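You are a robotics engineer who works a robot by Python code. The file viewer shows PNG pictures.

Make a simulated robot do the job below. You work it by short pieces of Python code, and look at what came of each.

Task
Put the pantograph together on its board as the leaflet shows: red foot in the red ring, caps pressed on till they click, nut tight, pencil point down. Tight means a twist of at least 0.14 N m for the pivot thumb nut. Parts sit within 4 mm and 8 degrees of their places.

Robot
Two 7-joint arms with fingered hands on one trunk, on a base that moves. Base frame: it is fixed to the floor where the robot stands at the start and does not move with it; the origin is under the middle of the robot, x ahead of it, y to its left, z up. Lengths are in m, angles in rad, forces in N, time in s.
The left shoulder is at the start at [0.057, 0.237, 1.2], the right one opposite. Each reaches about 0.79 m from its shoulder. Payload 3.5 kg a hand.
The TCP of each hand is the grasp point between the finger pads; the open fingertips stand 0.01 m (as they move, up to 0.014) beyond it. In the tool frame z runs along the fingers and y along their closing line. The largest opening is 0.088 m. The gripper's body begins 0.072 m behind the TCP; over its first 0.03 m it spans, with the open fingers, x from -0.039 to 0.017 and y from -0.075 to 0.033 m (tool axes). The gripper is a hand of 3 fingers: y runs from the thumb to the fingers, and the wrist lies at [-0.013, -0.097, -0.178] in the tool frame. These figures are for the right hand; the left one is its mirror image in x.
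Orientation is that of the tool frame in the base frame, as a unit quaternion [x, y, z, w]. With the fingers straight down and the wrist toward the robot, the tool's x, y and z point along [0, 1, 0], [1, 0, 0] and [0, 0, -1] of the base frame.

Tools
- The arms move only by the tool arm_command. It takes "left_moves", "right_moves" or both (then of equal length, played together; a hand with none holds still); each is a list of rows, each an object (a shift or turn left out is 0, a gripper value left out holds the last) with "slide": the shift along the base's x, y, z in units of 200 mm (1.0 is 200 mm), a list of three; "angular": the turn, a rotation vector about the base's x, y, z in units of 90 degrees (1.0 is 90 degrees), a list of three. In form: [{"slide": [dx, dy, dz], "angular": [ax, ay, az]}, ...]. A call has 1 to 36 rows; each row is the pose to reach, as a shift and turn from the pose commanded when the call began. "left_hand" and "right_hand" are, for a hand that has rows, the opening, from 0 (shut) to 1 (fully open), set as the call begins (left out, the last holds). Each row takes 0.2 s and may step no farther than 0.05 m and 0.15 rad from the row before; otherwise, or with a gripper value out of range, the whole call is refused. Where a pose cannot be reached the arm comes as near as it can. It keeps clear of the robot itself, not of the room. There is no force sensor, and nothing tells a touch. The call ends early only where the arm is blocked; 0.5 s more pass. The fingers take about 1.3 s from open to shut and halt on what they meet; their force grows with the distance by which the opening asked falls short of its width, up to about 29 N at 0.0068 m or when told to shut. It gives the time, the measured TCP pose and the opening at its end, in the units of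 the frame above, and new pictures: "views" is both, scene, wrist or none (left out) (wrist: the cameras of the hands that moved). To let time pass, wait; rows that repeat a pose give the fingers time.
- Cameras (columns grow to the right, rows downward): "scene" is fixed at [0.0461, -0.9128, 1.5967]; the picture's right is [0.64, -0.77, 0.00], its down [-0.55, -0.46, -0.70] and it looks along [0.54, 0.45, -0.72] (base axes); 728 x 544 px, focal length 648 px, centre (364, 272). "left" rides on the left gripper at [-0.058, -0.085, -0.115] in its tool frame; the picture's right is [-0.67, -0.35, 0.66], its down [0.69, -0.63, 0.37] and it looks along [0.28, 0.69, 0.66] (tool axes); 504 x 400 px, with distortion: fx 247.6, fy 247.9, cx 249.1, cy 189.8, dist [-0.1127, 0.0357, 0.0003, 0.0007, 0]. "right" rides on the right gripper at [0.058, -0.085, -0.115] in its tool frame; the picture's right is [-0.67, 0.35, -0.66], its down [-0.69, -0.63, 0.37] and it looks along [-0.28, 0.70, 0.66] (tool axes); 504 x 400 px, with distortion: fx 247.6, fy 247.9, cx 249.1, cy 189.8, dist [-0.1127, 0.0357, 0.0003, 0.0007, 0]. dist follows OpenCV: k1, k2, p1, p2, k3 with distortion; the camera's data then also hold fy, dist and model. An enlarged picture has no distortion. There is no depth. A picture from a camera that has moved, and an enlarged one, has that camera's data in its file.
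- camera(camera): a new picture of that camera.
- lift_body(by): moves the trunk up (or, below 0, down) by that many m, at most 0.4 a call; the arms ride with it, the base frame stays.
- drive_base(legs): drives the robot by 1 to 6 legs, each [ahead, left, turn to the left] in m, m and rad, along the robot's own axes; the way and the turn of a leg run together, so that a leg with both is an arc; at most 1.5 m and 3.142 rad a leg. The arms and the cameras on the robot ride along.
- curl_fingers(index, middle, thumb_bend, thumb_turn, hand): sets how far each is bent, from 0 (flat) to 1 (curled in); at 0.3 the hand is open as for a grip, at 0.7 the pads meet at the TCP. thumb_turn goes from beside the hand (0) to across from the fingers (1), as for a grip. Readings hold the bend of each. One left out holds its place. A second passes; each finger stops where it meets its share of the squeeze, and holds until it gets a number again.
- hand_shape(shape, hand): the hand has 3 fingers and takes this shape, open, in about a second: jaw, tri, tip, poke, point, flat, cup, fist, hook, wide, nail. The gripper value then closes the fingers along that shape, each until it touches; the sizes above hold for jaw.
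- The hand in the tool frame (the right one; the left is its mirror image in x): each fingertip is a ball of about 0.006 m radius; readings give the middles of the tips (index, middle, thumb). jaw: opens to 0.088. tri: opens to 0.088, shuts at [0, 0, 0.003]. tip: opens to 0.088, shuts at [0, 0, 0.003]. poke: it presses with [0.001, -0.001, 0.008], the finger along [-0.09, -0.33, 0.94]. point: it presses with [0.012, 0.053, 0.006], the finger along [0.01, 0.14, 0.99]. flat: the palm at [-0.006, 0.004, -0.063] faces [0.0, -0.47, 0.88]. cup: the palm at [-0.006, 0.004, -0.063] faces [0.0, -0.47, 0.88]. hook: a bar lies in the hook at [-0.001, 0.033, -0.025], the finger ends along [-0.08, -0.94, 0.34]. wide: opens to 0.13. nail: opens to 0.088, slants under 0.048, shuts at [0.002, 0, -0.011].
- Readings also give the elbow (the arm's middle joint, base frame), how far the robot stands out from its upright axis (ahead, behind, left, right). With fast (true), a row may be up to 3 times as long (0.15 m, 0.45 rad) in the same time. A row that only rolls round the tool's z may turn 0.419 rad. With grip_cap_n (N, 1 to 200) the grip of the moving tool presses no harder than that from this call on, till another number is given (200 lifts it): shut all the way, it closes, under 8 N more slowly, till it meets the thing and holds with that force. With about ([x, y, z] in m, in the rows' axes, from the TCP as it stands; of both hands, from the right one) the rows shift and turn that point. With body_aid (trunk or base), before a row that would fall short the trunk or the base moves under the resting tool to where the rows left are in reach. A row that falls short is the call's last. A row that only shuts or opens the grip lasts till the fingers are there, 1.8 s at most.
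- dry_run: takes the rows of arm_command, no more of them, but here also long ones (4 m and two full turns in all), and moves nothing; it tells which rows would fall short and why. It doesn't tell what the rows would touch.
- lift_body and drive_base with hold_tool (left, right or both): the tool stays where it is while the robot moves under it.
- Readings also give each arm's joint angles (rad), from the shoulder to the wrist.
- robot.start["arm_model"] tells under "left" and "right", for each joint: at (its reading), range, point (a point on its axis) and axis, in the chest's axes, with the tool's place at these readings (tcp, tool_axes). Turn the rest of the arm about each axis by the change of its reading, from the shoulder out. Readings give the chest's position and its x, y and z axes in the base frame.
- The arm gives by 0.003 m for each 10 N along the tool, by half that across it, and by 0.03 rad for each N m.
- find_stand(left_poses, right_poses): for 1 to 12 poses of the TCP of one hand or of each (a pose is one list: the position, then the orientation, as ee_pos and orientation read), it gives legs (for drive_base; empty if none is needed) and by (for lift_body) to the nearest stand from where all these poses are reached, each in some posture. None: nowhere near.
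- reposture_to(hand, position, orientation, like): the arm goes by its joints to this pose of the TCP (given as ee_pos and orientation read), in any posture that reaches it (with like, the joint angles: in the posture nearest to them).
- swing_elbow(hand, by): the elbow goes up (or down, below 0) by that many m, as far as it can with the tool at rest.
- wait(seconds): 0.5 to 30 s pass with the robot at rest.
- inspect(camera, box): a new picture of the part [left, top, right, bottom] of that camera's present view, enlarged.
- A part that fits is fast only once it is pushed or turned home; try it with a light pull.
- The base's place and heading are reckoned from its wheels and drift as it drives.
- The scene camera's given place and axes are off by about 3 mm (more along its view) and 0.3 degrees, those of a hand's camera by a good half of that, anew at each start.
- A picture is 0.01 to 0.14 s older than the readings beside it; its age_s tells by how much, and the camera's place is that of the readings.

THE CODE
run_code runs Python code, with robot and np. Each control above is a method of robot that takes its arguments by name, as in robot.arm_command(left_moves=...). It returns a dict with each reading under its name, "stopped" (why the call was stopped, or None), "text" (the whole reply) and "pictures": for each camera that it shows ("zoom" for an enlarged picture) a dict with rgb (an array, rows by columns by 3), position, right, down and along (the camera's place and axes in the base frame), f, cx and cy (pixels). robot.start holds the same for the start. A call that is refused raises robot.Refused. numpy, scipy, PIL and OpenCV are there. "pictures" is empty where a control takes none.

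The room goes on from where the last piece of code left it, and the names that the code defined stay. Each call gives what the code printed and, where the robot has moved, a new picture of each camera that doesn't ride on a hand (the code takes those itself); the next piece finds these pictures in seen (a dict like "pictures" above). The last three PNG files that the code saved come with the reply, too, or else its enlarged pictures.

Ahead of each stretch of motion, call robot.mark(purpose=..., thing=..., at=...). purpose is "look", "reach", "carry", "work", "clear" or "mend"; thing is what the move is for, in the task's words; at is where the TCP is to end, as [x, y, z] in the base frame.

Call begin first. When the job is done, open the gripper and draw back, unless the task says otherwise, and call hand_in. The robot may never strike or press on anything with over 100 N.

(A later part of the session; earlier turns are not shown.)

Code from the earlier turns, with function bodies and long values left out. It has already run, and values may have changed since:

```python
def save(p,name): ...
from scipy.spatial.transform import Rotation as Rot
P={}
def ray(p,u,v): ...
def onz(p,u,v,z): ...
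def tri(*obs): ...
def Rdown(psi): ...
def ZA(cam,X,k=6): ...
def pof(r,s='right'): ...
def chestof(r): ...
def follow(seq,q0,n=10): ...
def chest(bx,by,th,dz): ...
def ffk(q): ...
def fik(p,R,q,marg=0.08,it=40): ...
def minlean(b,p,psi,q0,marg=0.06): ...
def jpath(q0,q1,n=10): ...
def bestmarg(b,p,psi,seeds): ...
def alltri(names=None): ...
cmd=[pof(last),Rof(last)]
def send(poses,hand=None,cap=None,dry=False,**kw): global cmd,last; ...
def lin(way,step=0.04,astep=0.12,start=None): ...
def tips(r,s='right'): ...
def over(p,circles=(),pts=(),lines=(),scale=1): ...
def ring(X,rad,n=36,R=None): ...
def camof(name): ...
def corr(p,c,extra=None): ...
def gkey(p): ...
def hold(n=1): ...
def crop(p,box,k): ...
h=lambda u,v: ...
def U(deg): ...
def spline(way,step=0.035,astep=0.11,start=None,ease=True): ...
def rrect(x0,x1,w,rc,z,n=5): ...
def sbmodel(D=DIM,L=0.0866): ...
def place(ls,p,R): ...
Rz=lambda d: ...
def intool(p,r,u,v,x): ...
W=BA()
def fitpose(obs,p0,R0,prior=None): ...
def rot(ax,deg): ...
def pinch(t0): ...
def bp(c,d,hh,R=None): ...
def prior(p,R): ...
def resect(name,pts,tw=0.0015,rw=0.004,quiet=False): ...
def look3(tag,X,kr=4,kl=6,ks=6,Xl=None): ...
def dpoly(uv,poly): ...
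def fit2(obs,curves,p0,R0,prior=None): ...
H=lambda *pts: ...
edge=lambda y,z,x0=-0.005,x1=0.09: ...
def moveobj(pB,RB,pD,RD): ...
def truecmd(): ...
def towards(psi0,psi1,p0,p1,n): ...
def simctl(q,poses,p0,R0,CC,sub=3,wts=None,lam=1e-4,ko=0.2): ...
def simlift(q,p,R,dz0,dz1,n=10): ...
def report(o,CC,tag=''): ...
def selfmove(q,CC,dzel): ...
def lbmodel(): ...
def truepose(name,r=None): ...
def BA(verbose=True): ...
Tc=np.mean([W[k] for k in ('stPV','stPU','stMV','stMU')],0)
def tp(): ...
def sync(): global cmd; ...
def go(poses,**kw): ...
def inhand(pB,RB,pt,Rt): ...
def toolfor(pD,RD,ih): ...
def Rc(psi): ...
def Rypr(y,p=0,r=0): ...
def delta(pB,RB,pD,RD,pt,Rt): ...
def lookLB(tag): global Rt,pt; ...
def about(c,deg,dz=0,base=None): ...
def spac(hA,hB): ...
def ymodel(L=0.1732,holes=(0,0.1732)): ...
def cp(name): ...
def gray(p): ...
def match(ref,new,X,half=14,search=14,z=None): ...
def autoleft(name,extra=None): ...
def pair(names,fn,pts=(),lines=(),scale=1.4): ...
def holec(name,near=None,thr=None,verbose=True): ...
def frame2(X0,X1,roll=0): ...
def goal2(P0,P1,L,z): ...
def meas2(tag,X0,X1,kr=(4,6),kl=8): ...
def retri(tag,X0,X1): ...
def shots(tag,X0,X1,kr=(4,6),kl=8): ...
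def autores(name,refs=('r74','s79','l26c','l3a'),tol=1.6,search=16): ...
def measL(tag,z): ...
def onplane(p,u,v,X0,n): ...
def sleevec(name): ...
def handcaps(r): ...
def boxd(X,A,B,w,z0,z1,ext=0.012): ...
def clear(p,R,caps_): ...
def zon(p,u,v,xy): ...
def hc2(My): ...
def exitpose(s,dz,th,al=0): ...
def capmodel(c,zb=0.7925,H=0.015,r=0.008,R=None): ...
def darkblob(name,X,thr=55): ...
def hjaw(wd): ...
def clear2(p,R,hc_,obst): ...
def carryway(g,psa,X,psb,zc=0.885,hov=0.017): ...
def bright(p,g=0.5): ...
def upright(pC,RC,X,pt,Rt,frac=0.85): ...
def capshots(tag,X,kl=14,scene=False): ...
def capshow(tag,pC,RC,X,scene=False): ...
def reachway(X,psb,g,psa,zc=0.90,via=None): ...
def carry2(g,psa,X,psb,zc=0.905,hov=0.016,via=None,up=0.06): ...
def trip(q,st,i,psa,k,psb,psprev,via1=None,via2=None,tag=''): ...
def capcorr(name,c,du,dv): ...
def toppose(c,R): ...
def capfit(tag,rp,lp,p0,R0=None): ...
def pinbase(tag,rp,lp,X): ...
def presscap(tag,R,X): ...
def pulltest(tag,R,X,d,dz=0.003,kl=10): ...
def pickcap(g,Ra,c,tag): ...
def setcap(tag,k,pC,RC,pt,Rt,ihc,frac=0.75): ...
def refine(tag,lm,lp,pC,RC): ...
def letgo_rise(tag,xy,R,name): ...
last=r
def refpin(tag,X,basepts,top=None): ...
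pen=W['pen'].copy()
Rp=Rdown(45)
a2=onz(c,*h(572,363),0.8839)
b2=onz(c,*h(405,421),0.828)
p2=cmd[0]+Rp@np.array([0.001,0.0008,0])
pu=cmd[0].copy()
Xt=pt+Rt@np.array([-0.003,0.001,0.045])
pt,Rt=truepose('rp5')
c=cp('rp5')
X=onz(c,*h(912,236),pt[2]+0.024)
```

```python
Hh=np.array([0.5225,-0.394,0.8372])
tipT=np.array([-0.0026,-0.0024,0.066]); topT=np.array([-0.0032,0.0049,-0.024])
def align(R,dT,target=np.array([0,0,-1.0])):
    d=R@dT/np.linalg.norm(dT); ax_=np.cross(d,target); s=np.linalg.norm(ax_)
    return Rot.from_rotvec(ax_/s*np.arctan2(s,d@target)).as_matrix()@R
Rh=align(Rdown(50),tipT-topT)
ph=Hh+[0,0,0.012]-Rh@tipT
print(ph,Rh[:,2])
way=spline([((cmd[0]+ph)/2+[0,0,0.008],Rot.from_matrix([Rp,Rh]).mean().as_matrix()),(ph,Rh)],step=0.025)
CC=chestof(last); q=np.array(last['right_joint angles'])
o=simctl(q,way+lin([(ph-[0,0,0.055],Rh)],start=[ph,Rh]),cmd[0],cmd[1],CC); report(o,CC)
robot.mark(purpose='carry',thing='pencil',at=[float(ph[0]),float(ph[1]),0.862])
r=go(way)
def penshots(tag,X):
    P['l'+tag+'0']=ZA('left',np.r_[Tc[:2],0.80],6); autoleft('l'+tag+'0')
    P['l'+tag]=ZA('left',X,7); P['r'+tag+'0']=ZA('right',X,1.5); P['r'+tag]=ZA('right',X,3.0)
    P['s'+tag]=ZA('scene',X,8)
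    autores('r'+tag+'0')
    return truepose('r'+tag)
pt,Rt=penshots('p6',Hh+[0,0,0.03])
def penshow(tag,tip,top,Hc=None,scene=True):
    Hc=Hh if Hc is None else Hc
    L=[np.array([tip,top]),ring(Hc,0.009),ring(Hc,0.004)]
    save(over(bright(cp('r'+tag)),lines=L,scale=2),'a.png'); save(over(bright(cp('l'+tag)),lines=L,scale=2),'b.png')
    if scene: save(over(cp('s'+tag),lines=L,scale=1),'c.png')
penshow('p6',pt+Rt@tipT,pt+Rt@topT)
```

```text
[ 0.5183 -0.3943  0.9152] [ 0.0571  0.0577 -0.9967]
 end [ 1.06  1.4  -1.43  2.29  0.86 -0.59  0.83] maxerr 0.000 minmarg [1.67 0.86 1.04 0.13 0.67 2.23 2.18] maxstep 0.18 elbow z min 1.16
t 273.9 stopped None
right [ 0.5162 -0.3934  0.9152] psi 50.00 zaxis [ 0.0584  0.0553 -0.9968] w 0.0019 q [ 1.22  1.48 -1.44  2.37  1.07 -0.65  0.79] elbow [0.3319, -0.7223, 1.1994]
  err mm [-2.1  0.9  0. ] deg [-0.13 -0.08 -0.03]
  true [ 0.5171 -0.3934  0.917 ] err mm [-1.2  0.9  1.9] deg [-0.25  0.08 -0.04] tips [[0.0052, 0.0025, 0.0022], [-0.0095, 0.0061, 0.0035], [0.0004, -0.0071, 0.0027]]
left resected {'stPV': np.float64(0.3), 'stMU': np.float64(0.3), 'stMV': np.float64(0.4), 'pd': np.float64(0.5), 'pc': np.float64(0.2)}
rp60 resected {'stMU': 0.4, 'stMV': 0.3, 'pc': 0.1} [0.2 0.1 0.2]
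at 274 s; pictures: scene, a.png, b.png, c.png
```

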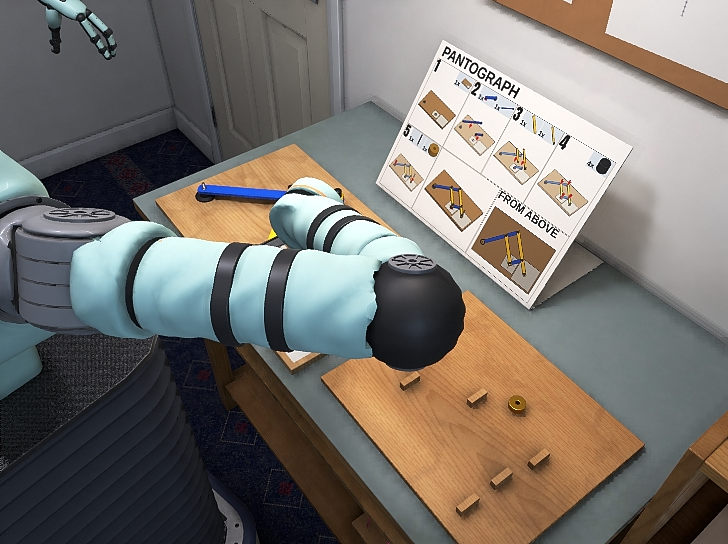

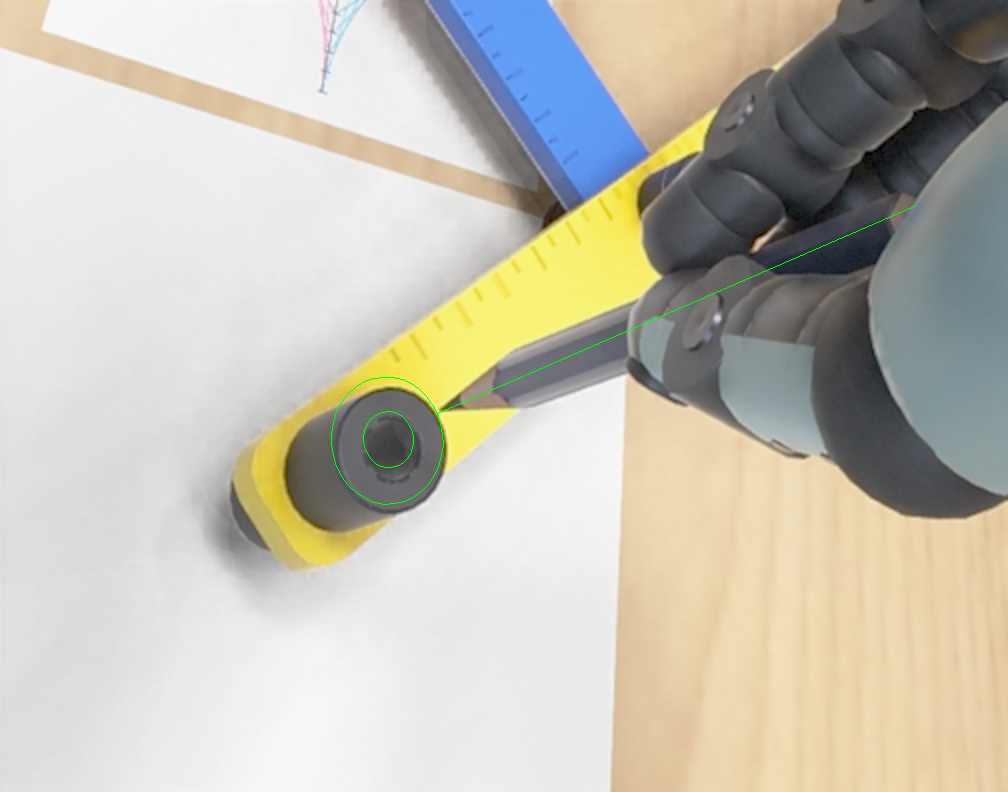

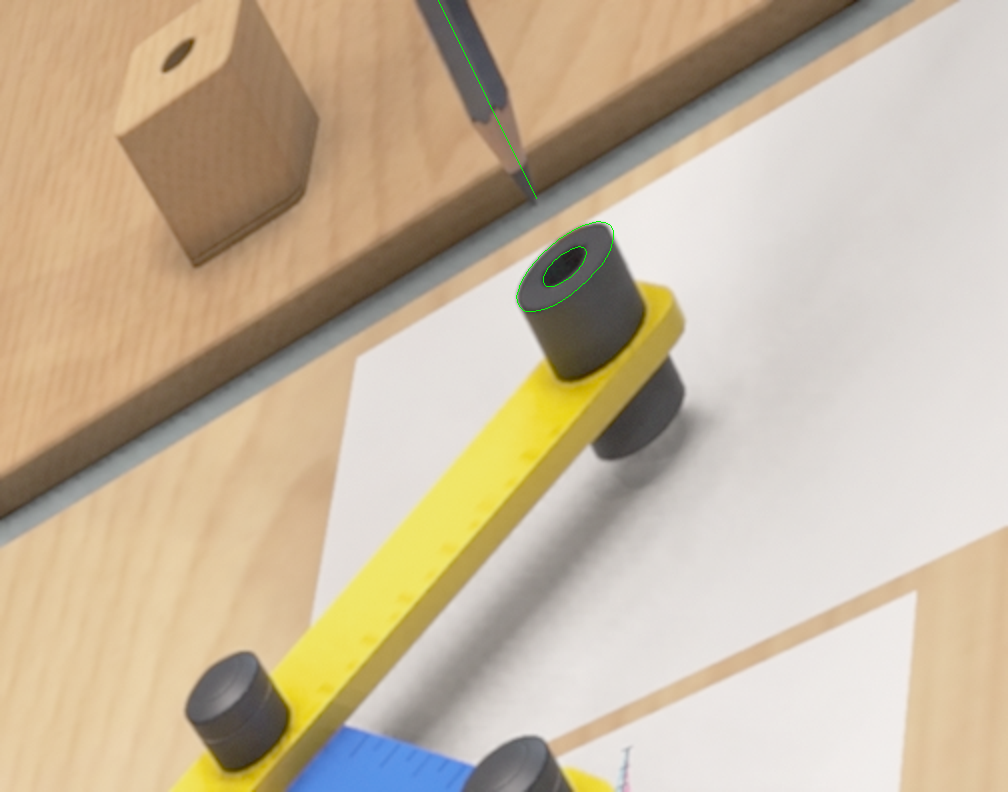

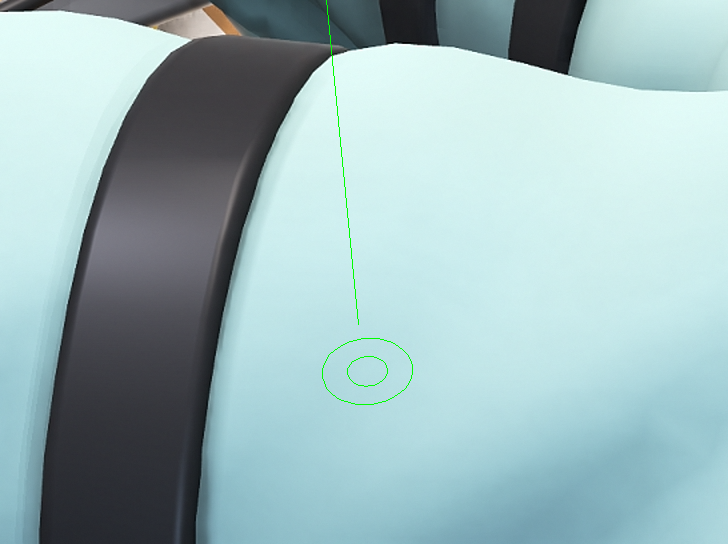

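```python
cr,cl=cp('rp6'),cp('lp6')
tipW,e=tri((cr,*h(438,413)),(cl,*h(536,204))); print('tip',tipW,e)
HW,e=tri((cr,*h(390,449)),(cl,*h(565,267))); print('holder',HW,e)
def plane(c,u1,u2):
    r1=ray(c,*h(*u1)); r2=ray(c,*h(*u2))
    r1=r1[1] if isinstance(r1,tuple) else r1; r2=r2[1] if isinstance(r2,tuple) else r2
    n=np.cross(r1,r2); return n/np.linalg.norm(n)
n1=plane(cr,(438,413),(905,218)); n2=plane(cl,(536,204),(443,0))
d=np.cross(n1,n2); d/=np.linalg.norm(d); d*=-np.sign(d[2]); print('axis',d,np.degrees(np.arccos(-d[2])))
print('in tool',Rt.T@(tipW-pt),Rt.T@d)
# holder axis from the left picture: top centre and bottom
print(onz(cl,*h(640,420),0.8037))
```

```text
tip [ 0.5223 -0.3932  0.8506] [0.0002, 0.0002]
holder [ 0.5227 -0.3953  0.8366] [0.0002, 0.0002]
axis [ 0.0239  0.0103 -0.9997] 1.4928387368744997
in tool [-0.0028 -0.0019  0.0666] [-0.0022 -0.054   0.9985]
[ 0.5225 -0.3934  0.8037]
at 274 s; pictures: none, as the robot has not moved
```

```python
tipT=Rt.T@(tipW-pt); dT=Rt.T@d
Rfix=align(np.eye(3),d)
Rh=Rfix@cmd[1]
tipc=cmd[0]+cmd[1]@tipT      # the point in the commanded frame
corr_=HW-tipW; corr_[2]=0
def penpose(ztip): return (tipc+corr_+[0,0,ztip-tipW[2]]-Rh@tipT,Rh)
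r=go([penpose(z) for z in (0.845,0.838,0.832,0.827)])
pt,Rt=penshots('p7',Hh+[0,0,0.005])
penshow('p7',pt+Rt@tipT,pt+Rt@(tipT-0.09*dT),HW,scene=False)
print(pt+Rt@tipT)
```

```text
t 275.1 stopped None
right [ 0.5197 -0.3958  0.8908] psi 49.97 zaxis [ 0.0309  0.0441 -0.9985] w 0.0019 q [ 1.17  1.44 -1.46  2.31  1.04 -0.62  0.76] elbow [0.3385, -0.7197, 1.18]
  err mm [-0.6 -0.1 -0.8] deg [-0.19  0.13 -0.  ]
  true [ 0.52   -0.3956  0.892 ] err mm [-0.3  0.   0.4] deg [-0.16  0.16  0.08] tips [[0.0055, 0.0025, 0.0016], [-0.0095, 0.0061, 0.0035], [0.0004, -0.0071, 0.0027]]
left resected {'stPV': np.float64(0.3), 'stMU': np.float64(0.3), 'stMV': np.float64(0.5), 'pd': np.float64(0.6), 'pc': np.float64(0.3)}
rp70 resected {'stPU': 0.8, 'stMU': 0.1, 'stMV': 0.1, 'pc': 0.2} [0.2 0.3 0.2]
[ 0.5234 -0.3965  0.8252]
at 275 s; pictures: scene, a.png, b.png
```

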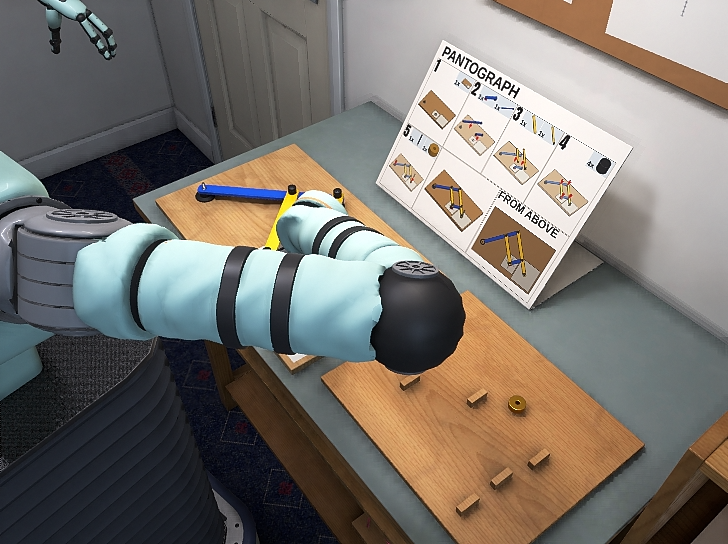

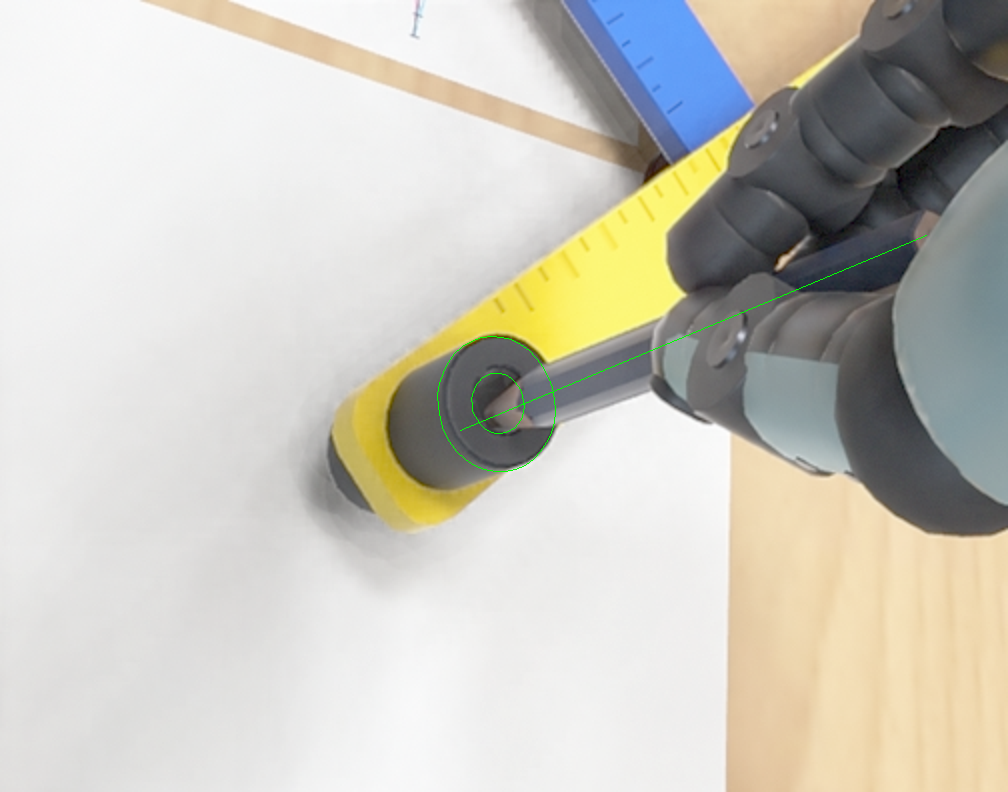

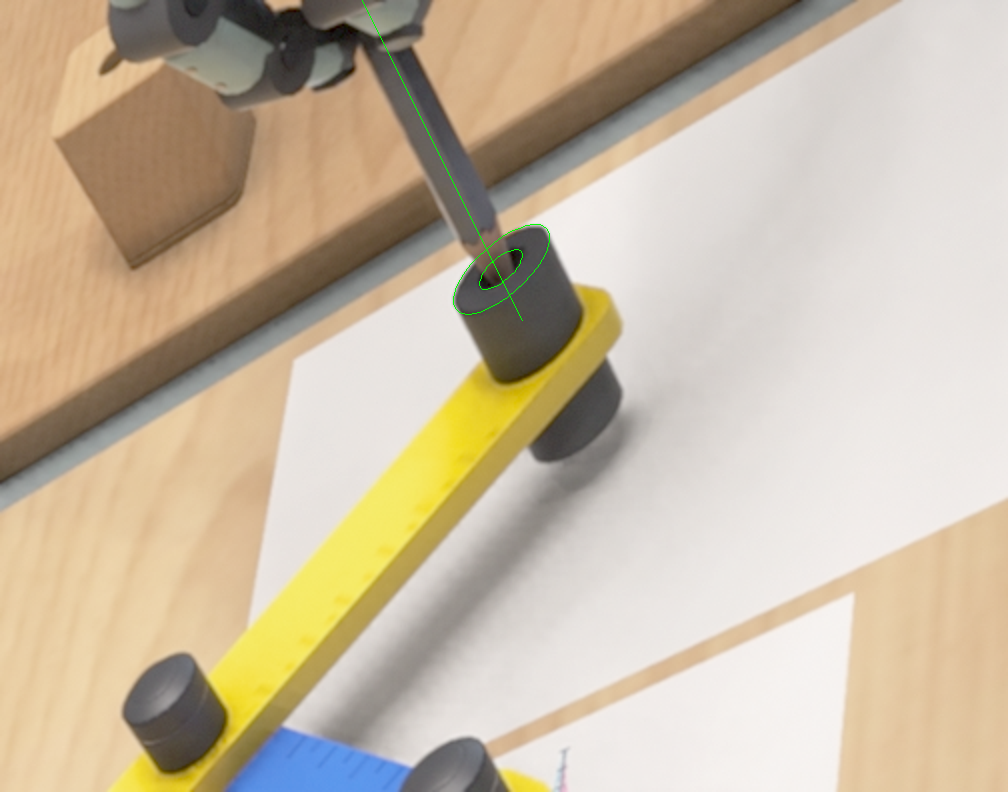

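```python
corr_+=np.array([-0.0006,0.0011,0])
r=go([penpose(z) for z in (0.824,0.820,0.815,0.810)])
pt,Rt=penshots('p8',Hh+[0,0,-0.005])
penshow('p8',pt+Rt@tipT,pt+Rt@(tipT-0.09*dT),HW,scene=False)
print(pt+Rt@tipT)
```

```text
t 276.3 stopped None
right [ 0.52   -0.3951  0.8754] psi 49.97 zaxis [ 0.0309  0.0441 -0.9985] w 0.0019 q [ 1.13  1.4  -1.45  2.29  0.98 -0.62  0.78] elbow [0.3393, -0.7175, 1.1711]
  err mm [ 0.3 -0.5  0.8] deg [-0.19  0.13 -0.  ]
  true [ 0.519  -0.3937  0.8751] err mm [-0.8  0.8  0.4] deg [-0.11  0.09 -0.03] tips [[0.0055, 0.0025, 0.0016], [-0.0095, 0.0061, 0.0035], [0.0004, -0.0071, 0.0027]]
left resected {'stPV': np.float64(0.1), 'stMU': np.float64(0.3), 'stMV': np.float64(0.4), 'pd': np.float64(0.6), 'pc': np.float64(0.3)}
rp80 resected {'stMV': 0.4, 'pc': 0.2} [0.5 0.3 0.1]
[ 0.5229 -0.3945  0.8087]
at 276 s; pictures: scene, a.png, b.png
```

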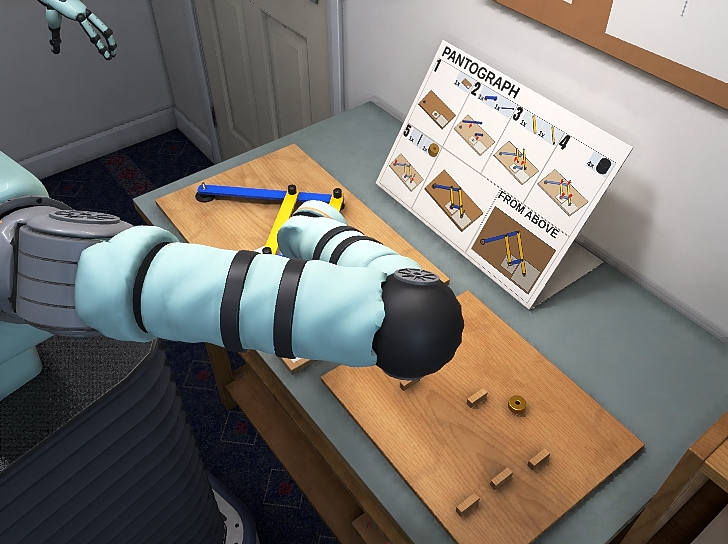

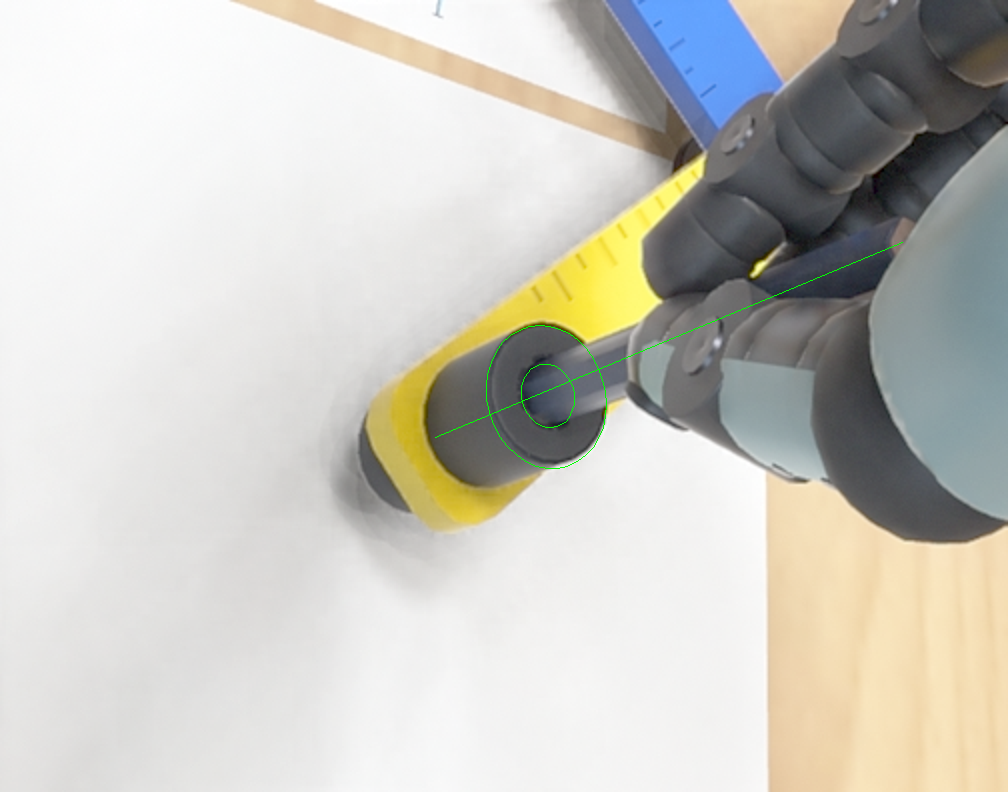

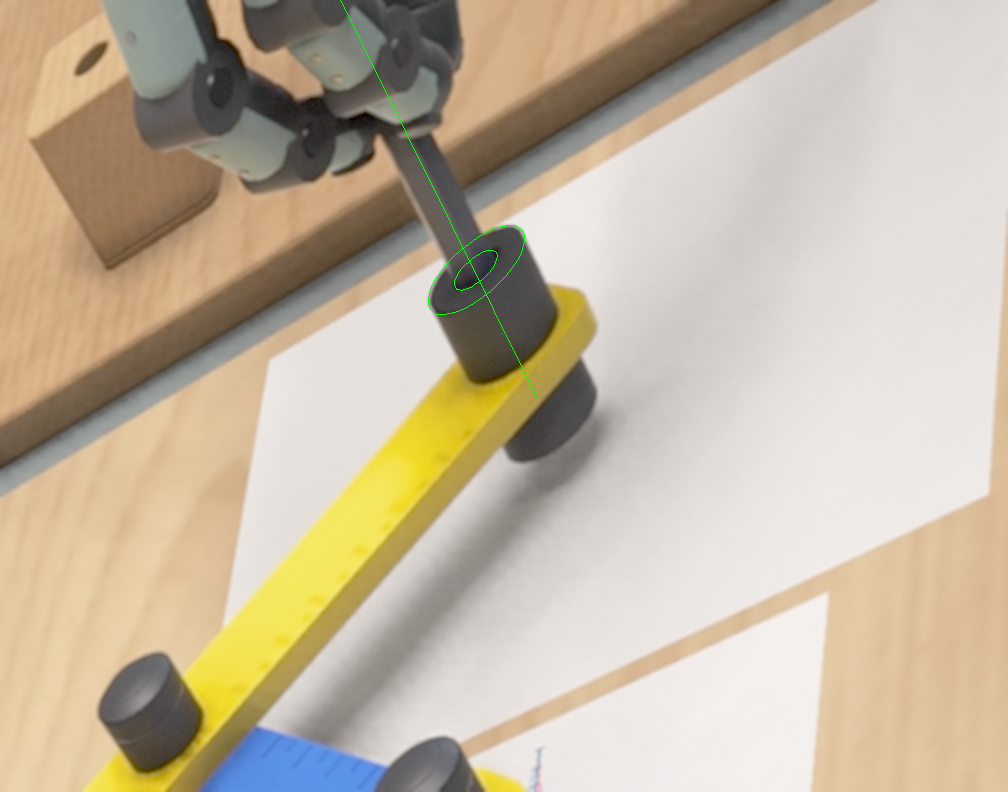

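```python
r=go([penpose(z) for z in (0.805,0.801,0.7985,0.7972)])
pt,Rt=penshots('p9',Hh+[0,0,-0.015])
penshow('p9',pt+Rt@tipT,pt+Rt@(tipT-0.09*dT),HW,scene=False)
P['lp9z']=ZA('left',np.r_[HW[:2],0.803],20)
save(over(bright(cp('lp9z')),lines=[ring(np.r_[HW[:2],0.7958],0.0005)],scale=2),'c.png')
print(pt+Rt@tipT)
```

```text
t 277.3 stopped None
right [ 0.5178 -0.394   0.862 ] psi 49.97 zaxis [ 0.0309  0.0441 -0.9985] w 0.0019 q [ 1.08  1.38 -1.45  2.27  0.92 -0.61  0.8 ] elbow [0.3407, -0.7172, 1.161]
  err mm [-1.9  0.6  0.2] deg [-0.19  0.13 -0.  ]
  true [ 0.5187 -0.3939  0.862 ] err mm [-1.   0.6  0.2] deg [-0.13  0.15  0.03] tips [[0.0055, 0.0025, 0.0016], [-0.0095, 0.0061, 0.0035], [0.0004, -0.0071, 0.0027]]
left resected {'stPV': np.float64(0.0), 'stMU': np.float64(0.2), 'stMV': np.float64(0.4), 'pd': np.float64(0.6), 'pc': np.float64(0.4)}
rp90 resected {'stMV': 0.1, 'pc': 0.3} [-0.   0.3 -0. ]
[ 0.5217 -0.3947  0.7953]
at 277 s; pictures: scene, a.png, b.png, c.png
```

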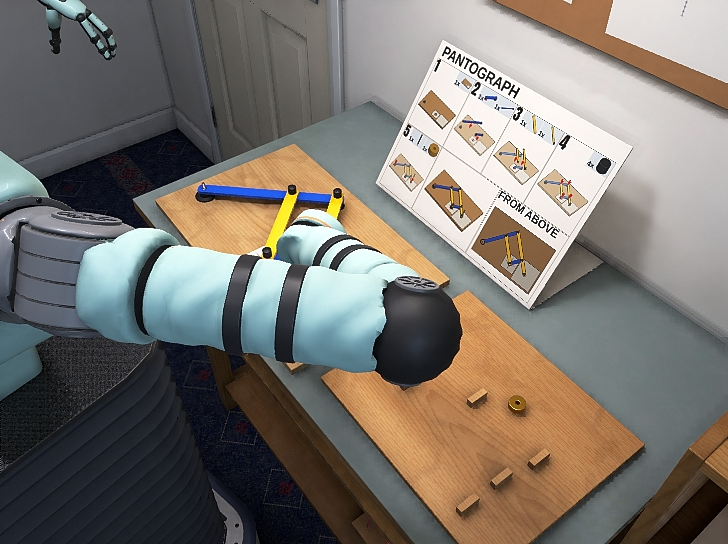

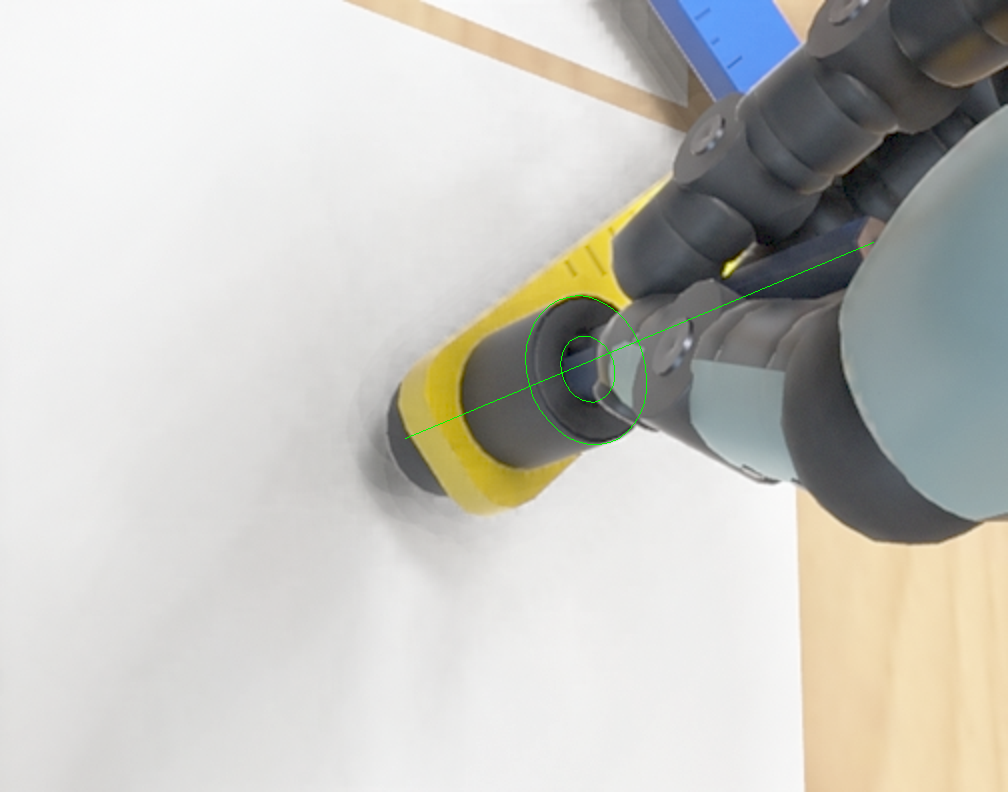

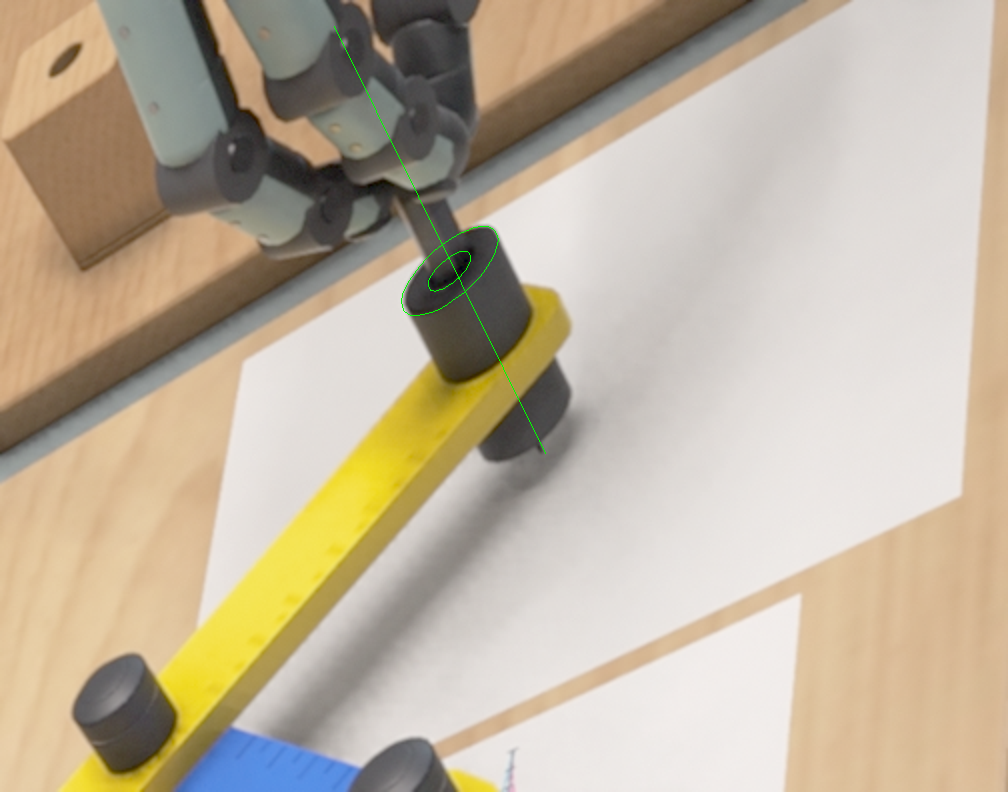

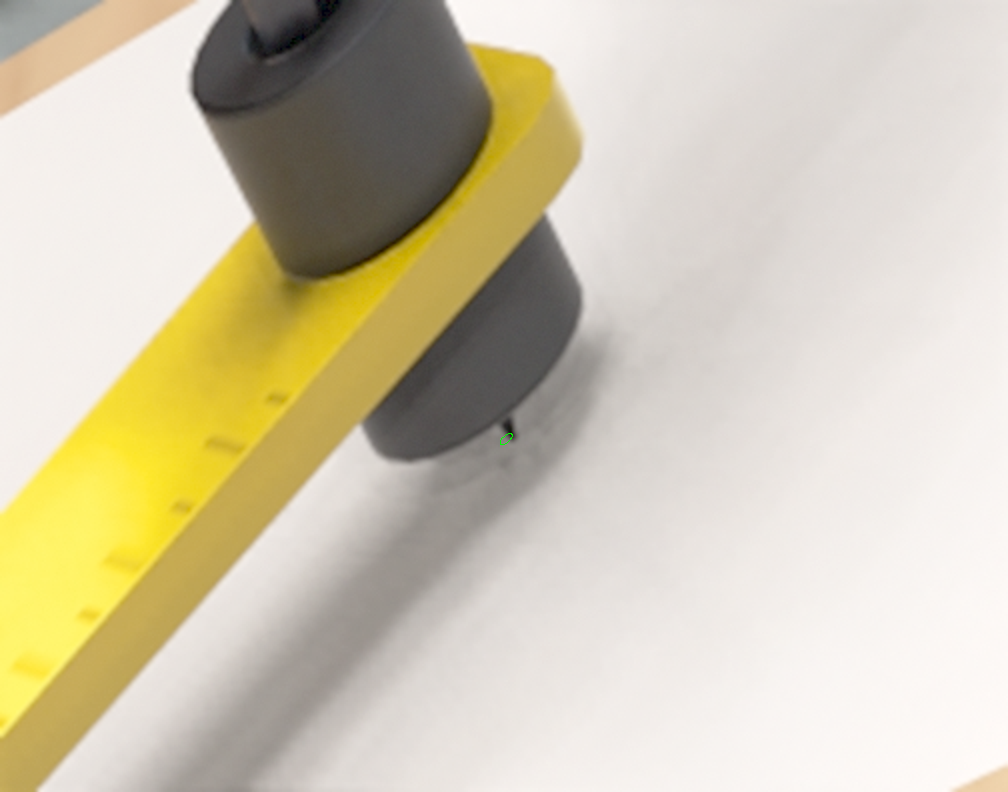

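```python
robot.mark(purpose='clear',thing='pencil',at=[float(cmd[0][0]),float(cmd[0][1]),0.915])
r=go(hold(1),hand=0.5,cap=200)
pt,Rt=penshots('p10',Hh+[0,0,0.015])
penshow('p10',np.r_[HW[:2],0.7958],np.r_[HW[:2],0.8858],HW,scene=False)
P['lp10z']=ZA('left',np.r_[HW[:2],0.803],20)
save(over(bright(cp('lp10z')),lines=[ring(np.r_[HW[:2],0.7958],0.0005)],scale=2),'c.png')
CC=chestof(last); q=np.array(last['right_joint angles'])
nut=W['nut'].copy(); O=W['Otop'].copy()
for psi in (-20,0,15,30,45):
    R=Rdown(psi); g=nut-R@np.array([-0.002,0,0])
    way=lin([(cmd[0]+[0,0,0.055],cmd[1])])
    way+=spline([(np.array([0.56,-0.58,0.92]),Rdown((50+psi)/2)),(np.r_[g[:2],0.85],R)],start=list(way[-1]))
    way+=lin([(np.r_[g[:2],0.804],R)],start=list(way[-1]))
    o=simctl(q,way,cmd[0],cmd[1],CC); report(o,CC,'nut %d'%psi)
```

```text
t 278.9 stopped None
right [ 0.5177 -0.394   0.8621] psi 49.97 zaxis [ 0.0309  0.0441 -0.9985] w 0.0426 q [ 1.08  1.38 -1.45  2.27  0.92 -0.61  0.8 ] elbow [0.3407, -0.7172, 1.161]
  err mm [-2.   0.6  0.3] deg [-0.19  0.13 -0.  ]
  true [ 0.5186 -0.3939  0.8621] err mm [-1.1  0.6  0.3] deg [-0.12  0.15  0.04] tips [[0.0057, 0.0268, 0.0028], [-0.0084, 0.0277, 0.003], [0.0008, -0.0277, 0.0017]]
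left resected {'stPV': np.float64(0.3), 'stMU': np.float64(0.3), 'stMV': np.float64(0.4), 'pd': np.float64(0.5), 'pc': np.float64(0.3)}
rp100 resected {'stMU': 0.2, 'stMV': 0.2, 'pc': 0.2} [-0.   0.3  0. ]
nut -20 end [ 0.87  1.61 -1.5   1.64  0.77 -0.44  1.53] maxerr 0.000 minmarg [1.73 0.74 1.04 0.16 1.66 2.22 1.48] maxstep 0.12 elbow z min 1.18
nut 0 end [ 0.99  1.61 -1.67  1.53  1.7  -0.11  0.18] maxerr 0.000 minmarg [1.73 0.74 0.89 0.16 1.1  2.22 2.23] maxstep 0.12 elbow z min 1.18
nut 15 end [ 0.78  1.59 -1.4   1.41  2.69 -0.34 -0.96] maxerr 0.000 minmarg [1.71 0.75 0.99 0.16 0.17 2.22 2.04] maxstep 0.17 elbow z min 1.17
nut 30 end [ 0.72  1.53 -1.28  1.26  2.86 -0.63 -1.21] maxerr 0.000 minmarg [1.69 0.77 1.01 0.16 0.   2.21 1.79] maxstep 0.22 elbow z min 1.15
nut 45 end [ 0.67  1.44 -1.13  1.09  2.86 -0.96 -1.31] maxerr 0.000 minmarg [1.68 0.8  1.   0.16 0.   1.88 1.69] maxstep 0.29 elbow z min 1.13
at 279 s; pictures: scene, a.png, b.png, c.png
```

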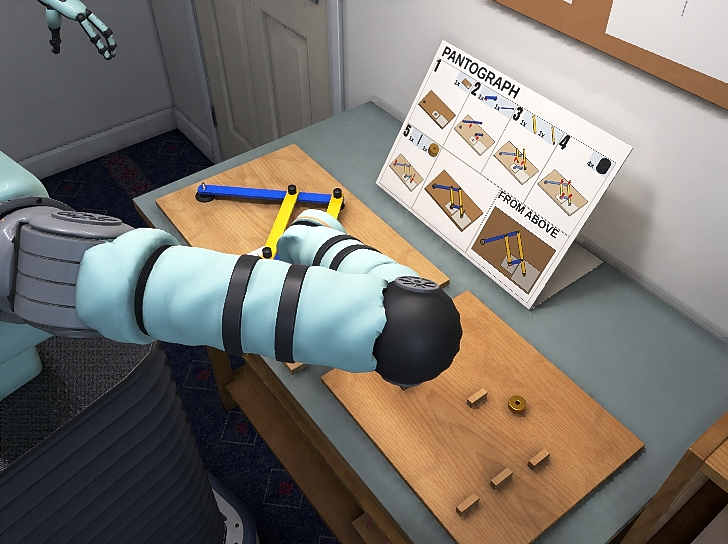

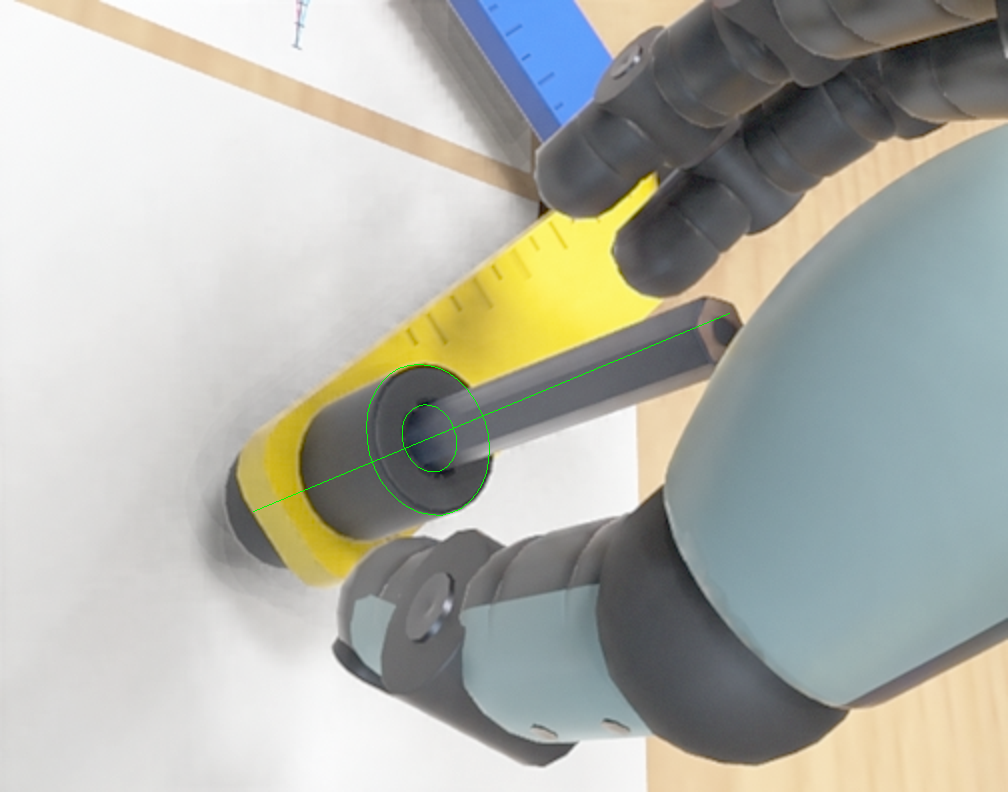

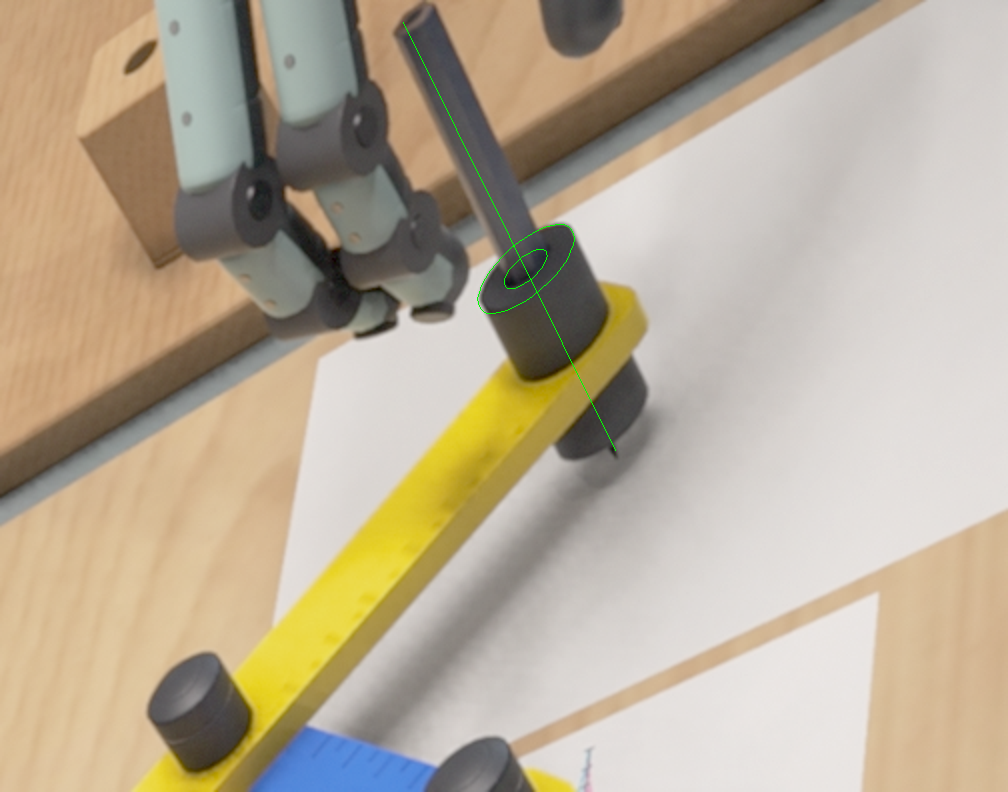

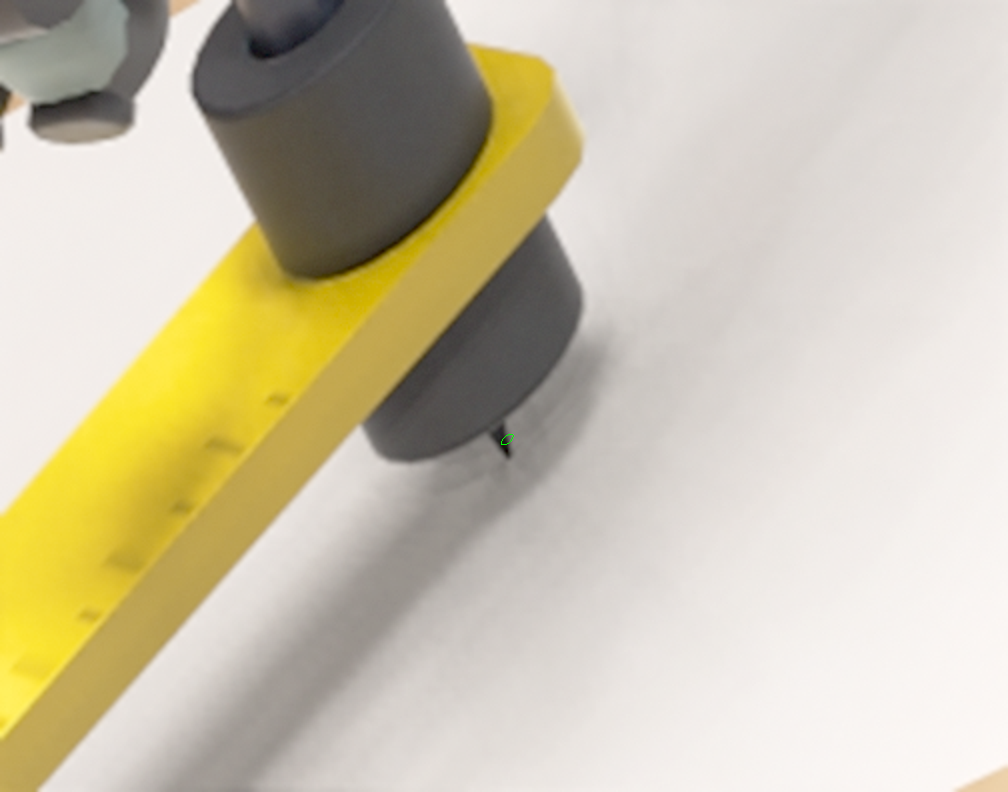

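```python
psiN=-15; RN=Rdown(psiN); gN=nut-RN@np.array([-0.002,0,0])
way1=spline([(cmd[0]+[0,0,0.025],cmd[1],0.015),(cmd[0]+[0,0,0.052],cmd[1],0.02),(np.array([0.555,-0.58,0.915]),Rdown(20)),(np.r_[gN[:2],0.85],RN)])
way1b=lin([(np.r_[gN[:2],0.804],RN)],start=list(way1[-1]))
o=simctl(q,way1+way1b,cmd[0],cmd[1],CC); report(o,CC,'nut'); print(len(way1))
print(type(o),type(o[-1]), o[-1])
print(np.round([w[0] for w in way1],3))
```

```text
nut end [ 0.86  1.62 -1.48  1.62  0.82 -0.36  1.36] maxerr 0.000 minmarg [1.74 0.74 1.04 0.15 1.58 2.17 1.64] maxstep 0.13 elbow z min 1.17
14
<class 'list'> <class 'tuple'> (array([ 0.8561,  1.6169, -1.4842,  1.6166,  0.8198, -0.3569,  1.3598]), np.float64(4.864475897566798e-07))
[[ 0.52  -0.395  0.876]
 [ 0.52  -0.395  0.894]
 [ 0.52  -0.395  0.914]
 [ 0.522 -0.406  0.914]
 [ 0.528 -0.436  0.915]
 [ 0.536 -0.477  0.915]
 [ 0.545 -0.523  0.915]
 [ 0.552 -0.565  0.915]
 [ 0.558 -0.598  0.914]
 [ 0.563 -0.631  0.908]
 [ 0.567 -0.662  0.898]
 [ 0.571 -0.693  0.884]
 [ 0.575 -0.724  0.867]
 [ 0.579 -0.753  0.85 ]]
at 279 s; pictures: none, as the robot has not moved
```

```python
send(way1,dry=True)
robot.mark(purpose='reach',thing='pivot thumb nut',at=[float(gN[0]),float(gN[1]),0.804])
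r=go(way1,hand=0.52)
P['rn0']=ZA('right',nut+[0,0,-0.007],3.0); P['sn0']=ZA('scene',nut+[0,0,-0.007],12)
L=[ring(nut,0.0125),ring(nut,0.003),ring(np.r_[nut[:2],0.7925],0.0125)]
save(over(bright(cp('rn0')),lines=L,scale=2),'a.png'); save(over(cp('sn0'),lines=L,scale=1),'b.png')
```

```text
14 every row is in reach
right fingertips at the last pose, as now bent (base frame): [[0.605, -0.757, 0.847], [0.602, -0.77, 0.847], [0.551, -0.747, 0.849]]
t 283.0 stopped None
right [ 0.5803 -0.755   0.8521] psi -14.95 zaxis [-0.0063 -0.0049 -1.    ] w 0.0444 q [ 1.05  1.73 -1.59  1.7   1.08 -0.41  1.16] elbow [0.2606, -0.743, 1.2117]
  err mm [ 1.7 -1.6  2.1] deg [-0.28  0.36  0.05]
  true [ 0.5814 -0.7543  0.8523] err mm [ 2.8 -0.8  2.3] deg [-0.19  0.33  0.11] tips [[0.0046, 0.0278, 0.0036], [-0.0084, 0.0277, 0.003], [-0.0002, -0.0293, 0.0025]]
at 283 s; pictures: scene, a.png, b.png
```

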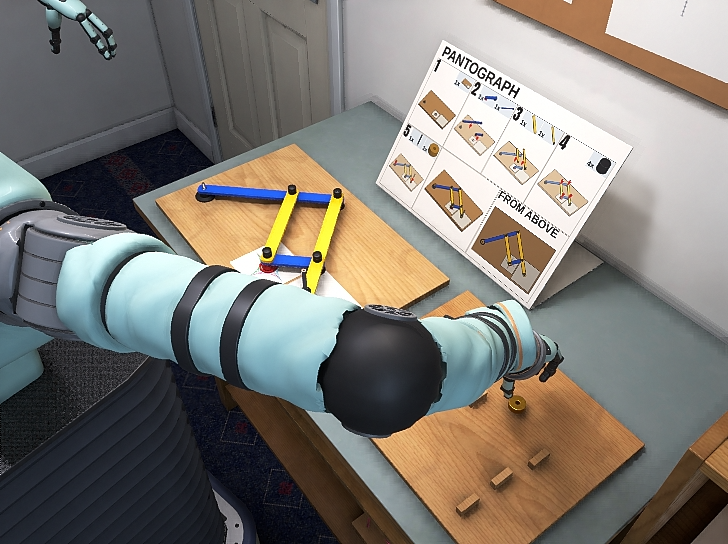

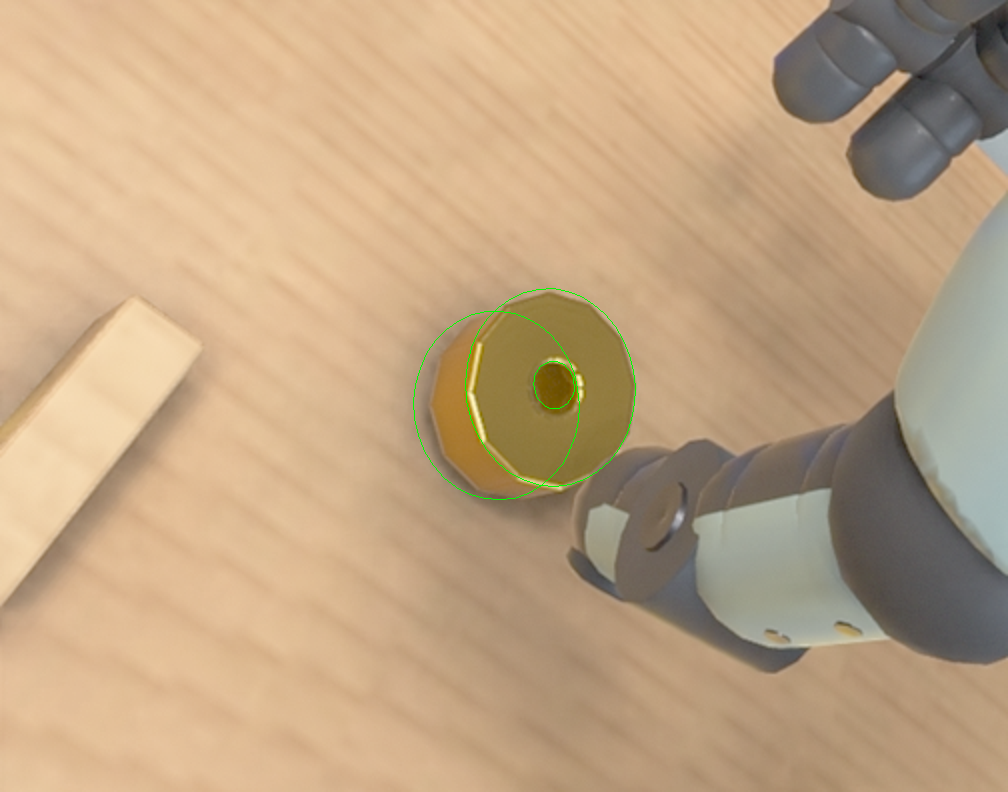

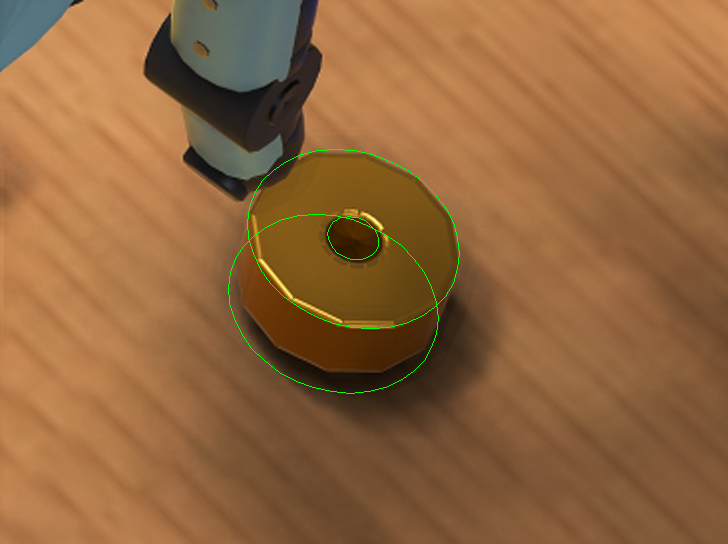

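```python
pt,Rt=truepose('rn0')
n0,e=tri((cp('rn0'),*h(555,386)),(cp('sn0'),354,240)); print(n0,e, 'in tool',Rt.T@(n0-pt))
pg=gN.copy(); pg[:2]+=(n0-nut)[:2]*0.5-0.5*(pt-cmd[0])[:2]
r=go([(np.r_[pg[:2],z],RN) for z in (0.838,0.825,0.815)])
P['rn1']=ZA('right',nut+[0,0,-0.004],3.0); P['sn1']=ZA('scene',nut+[0,0,-0.002],12)
L=[ring(nut,0.0122),ring(nut,0.003),ring(nut-[0,0,0.01],0.0122)]
save(over(bright(cp('rn1')),lines=L,scale=2),'a.png'); save(over(cp('sn1'),lines=L,scale=1),'b.png')
pt,Rt=truepose('rn1'); print('in tool',Rt.T@(nut-pt))
```

```text
[ 0.578  -0.7556  0.8065] [0.0, 0.0] in tool [-0.0019 -0.0027  0.0458]
t 284.0 stopped None
right [ 0.5788 -0.754   0.8153] psi -14.95 zaxis [-0.006  -0.0021 -1.    ] w 0.0444 q [ 0.95  1.66 -1.55  1.65  0.89 -0.37  1.31] elbow [0.2727, -0.7458, 1.1943]
  err mm [ 1.7 -0.9  0.3] deg [-0.12  0.34  0.05]
  true [ 0.5787 -0.7529  0.8167] err mm [1.6 0.2 1.7] deg [-0.03  0.32  0.13] tips [[0.0046, 0.0278, 0.0036], [-0.0084, 0.0277, 0.003], [-0.0002, -0.0293, 0.0025]]
in tool [-0.0025  0.      0.01  ]
at 284 s; pictures: scene, a.png, b.png
```

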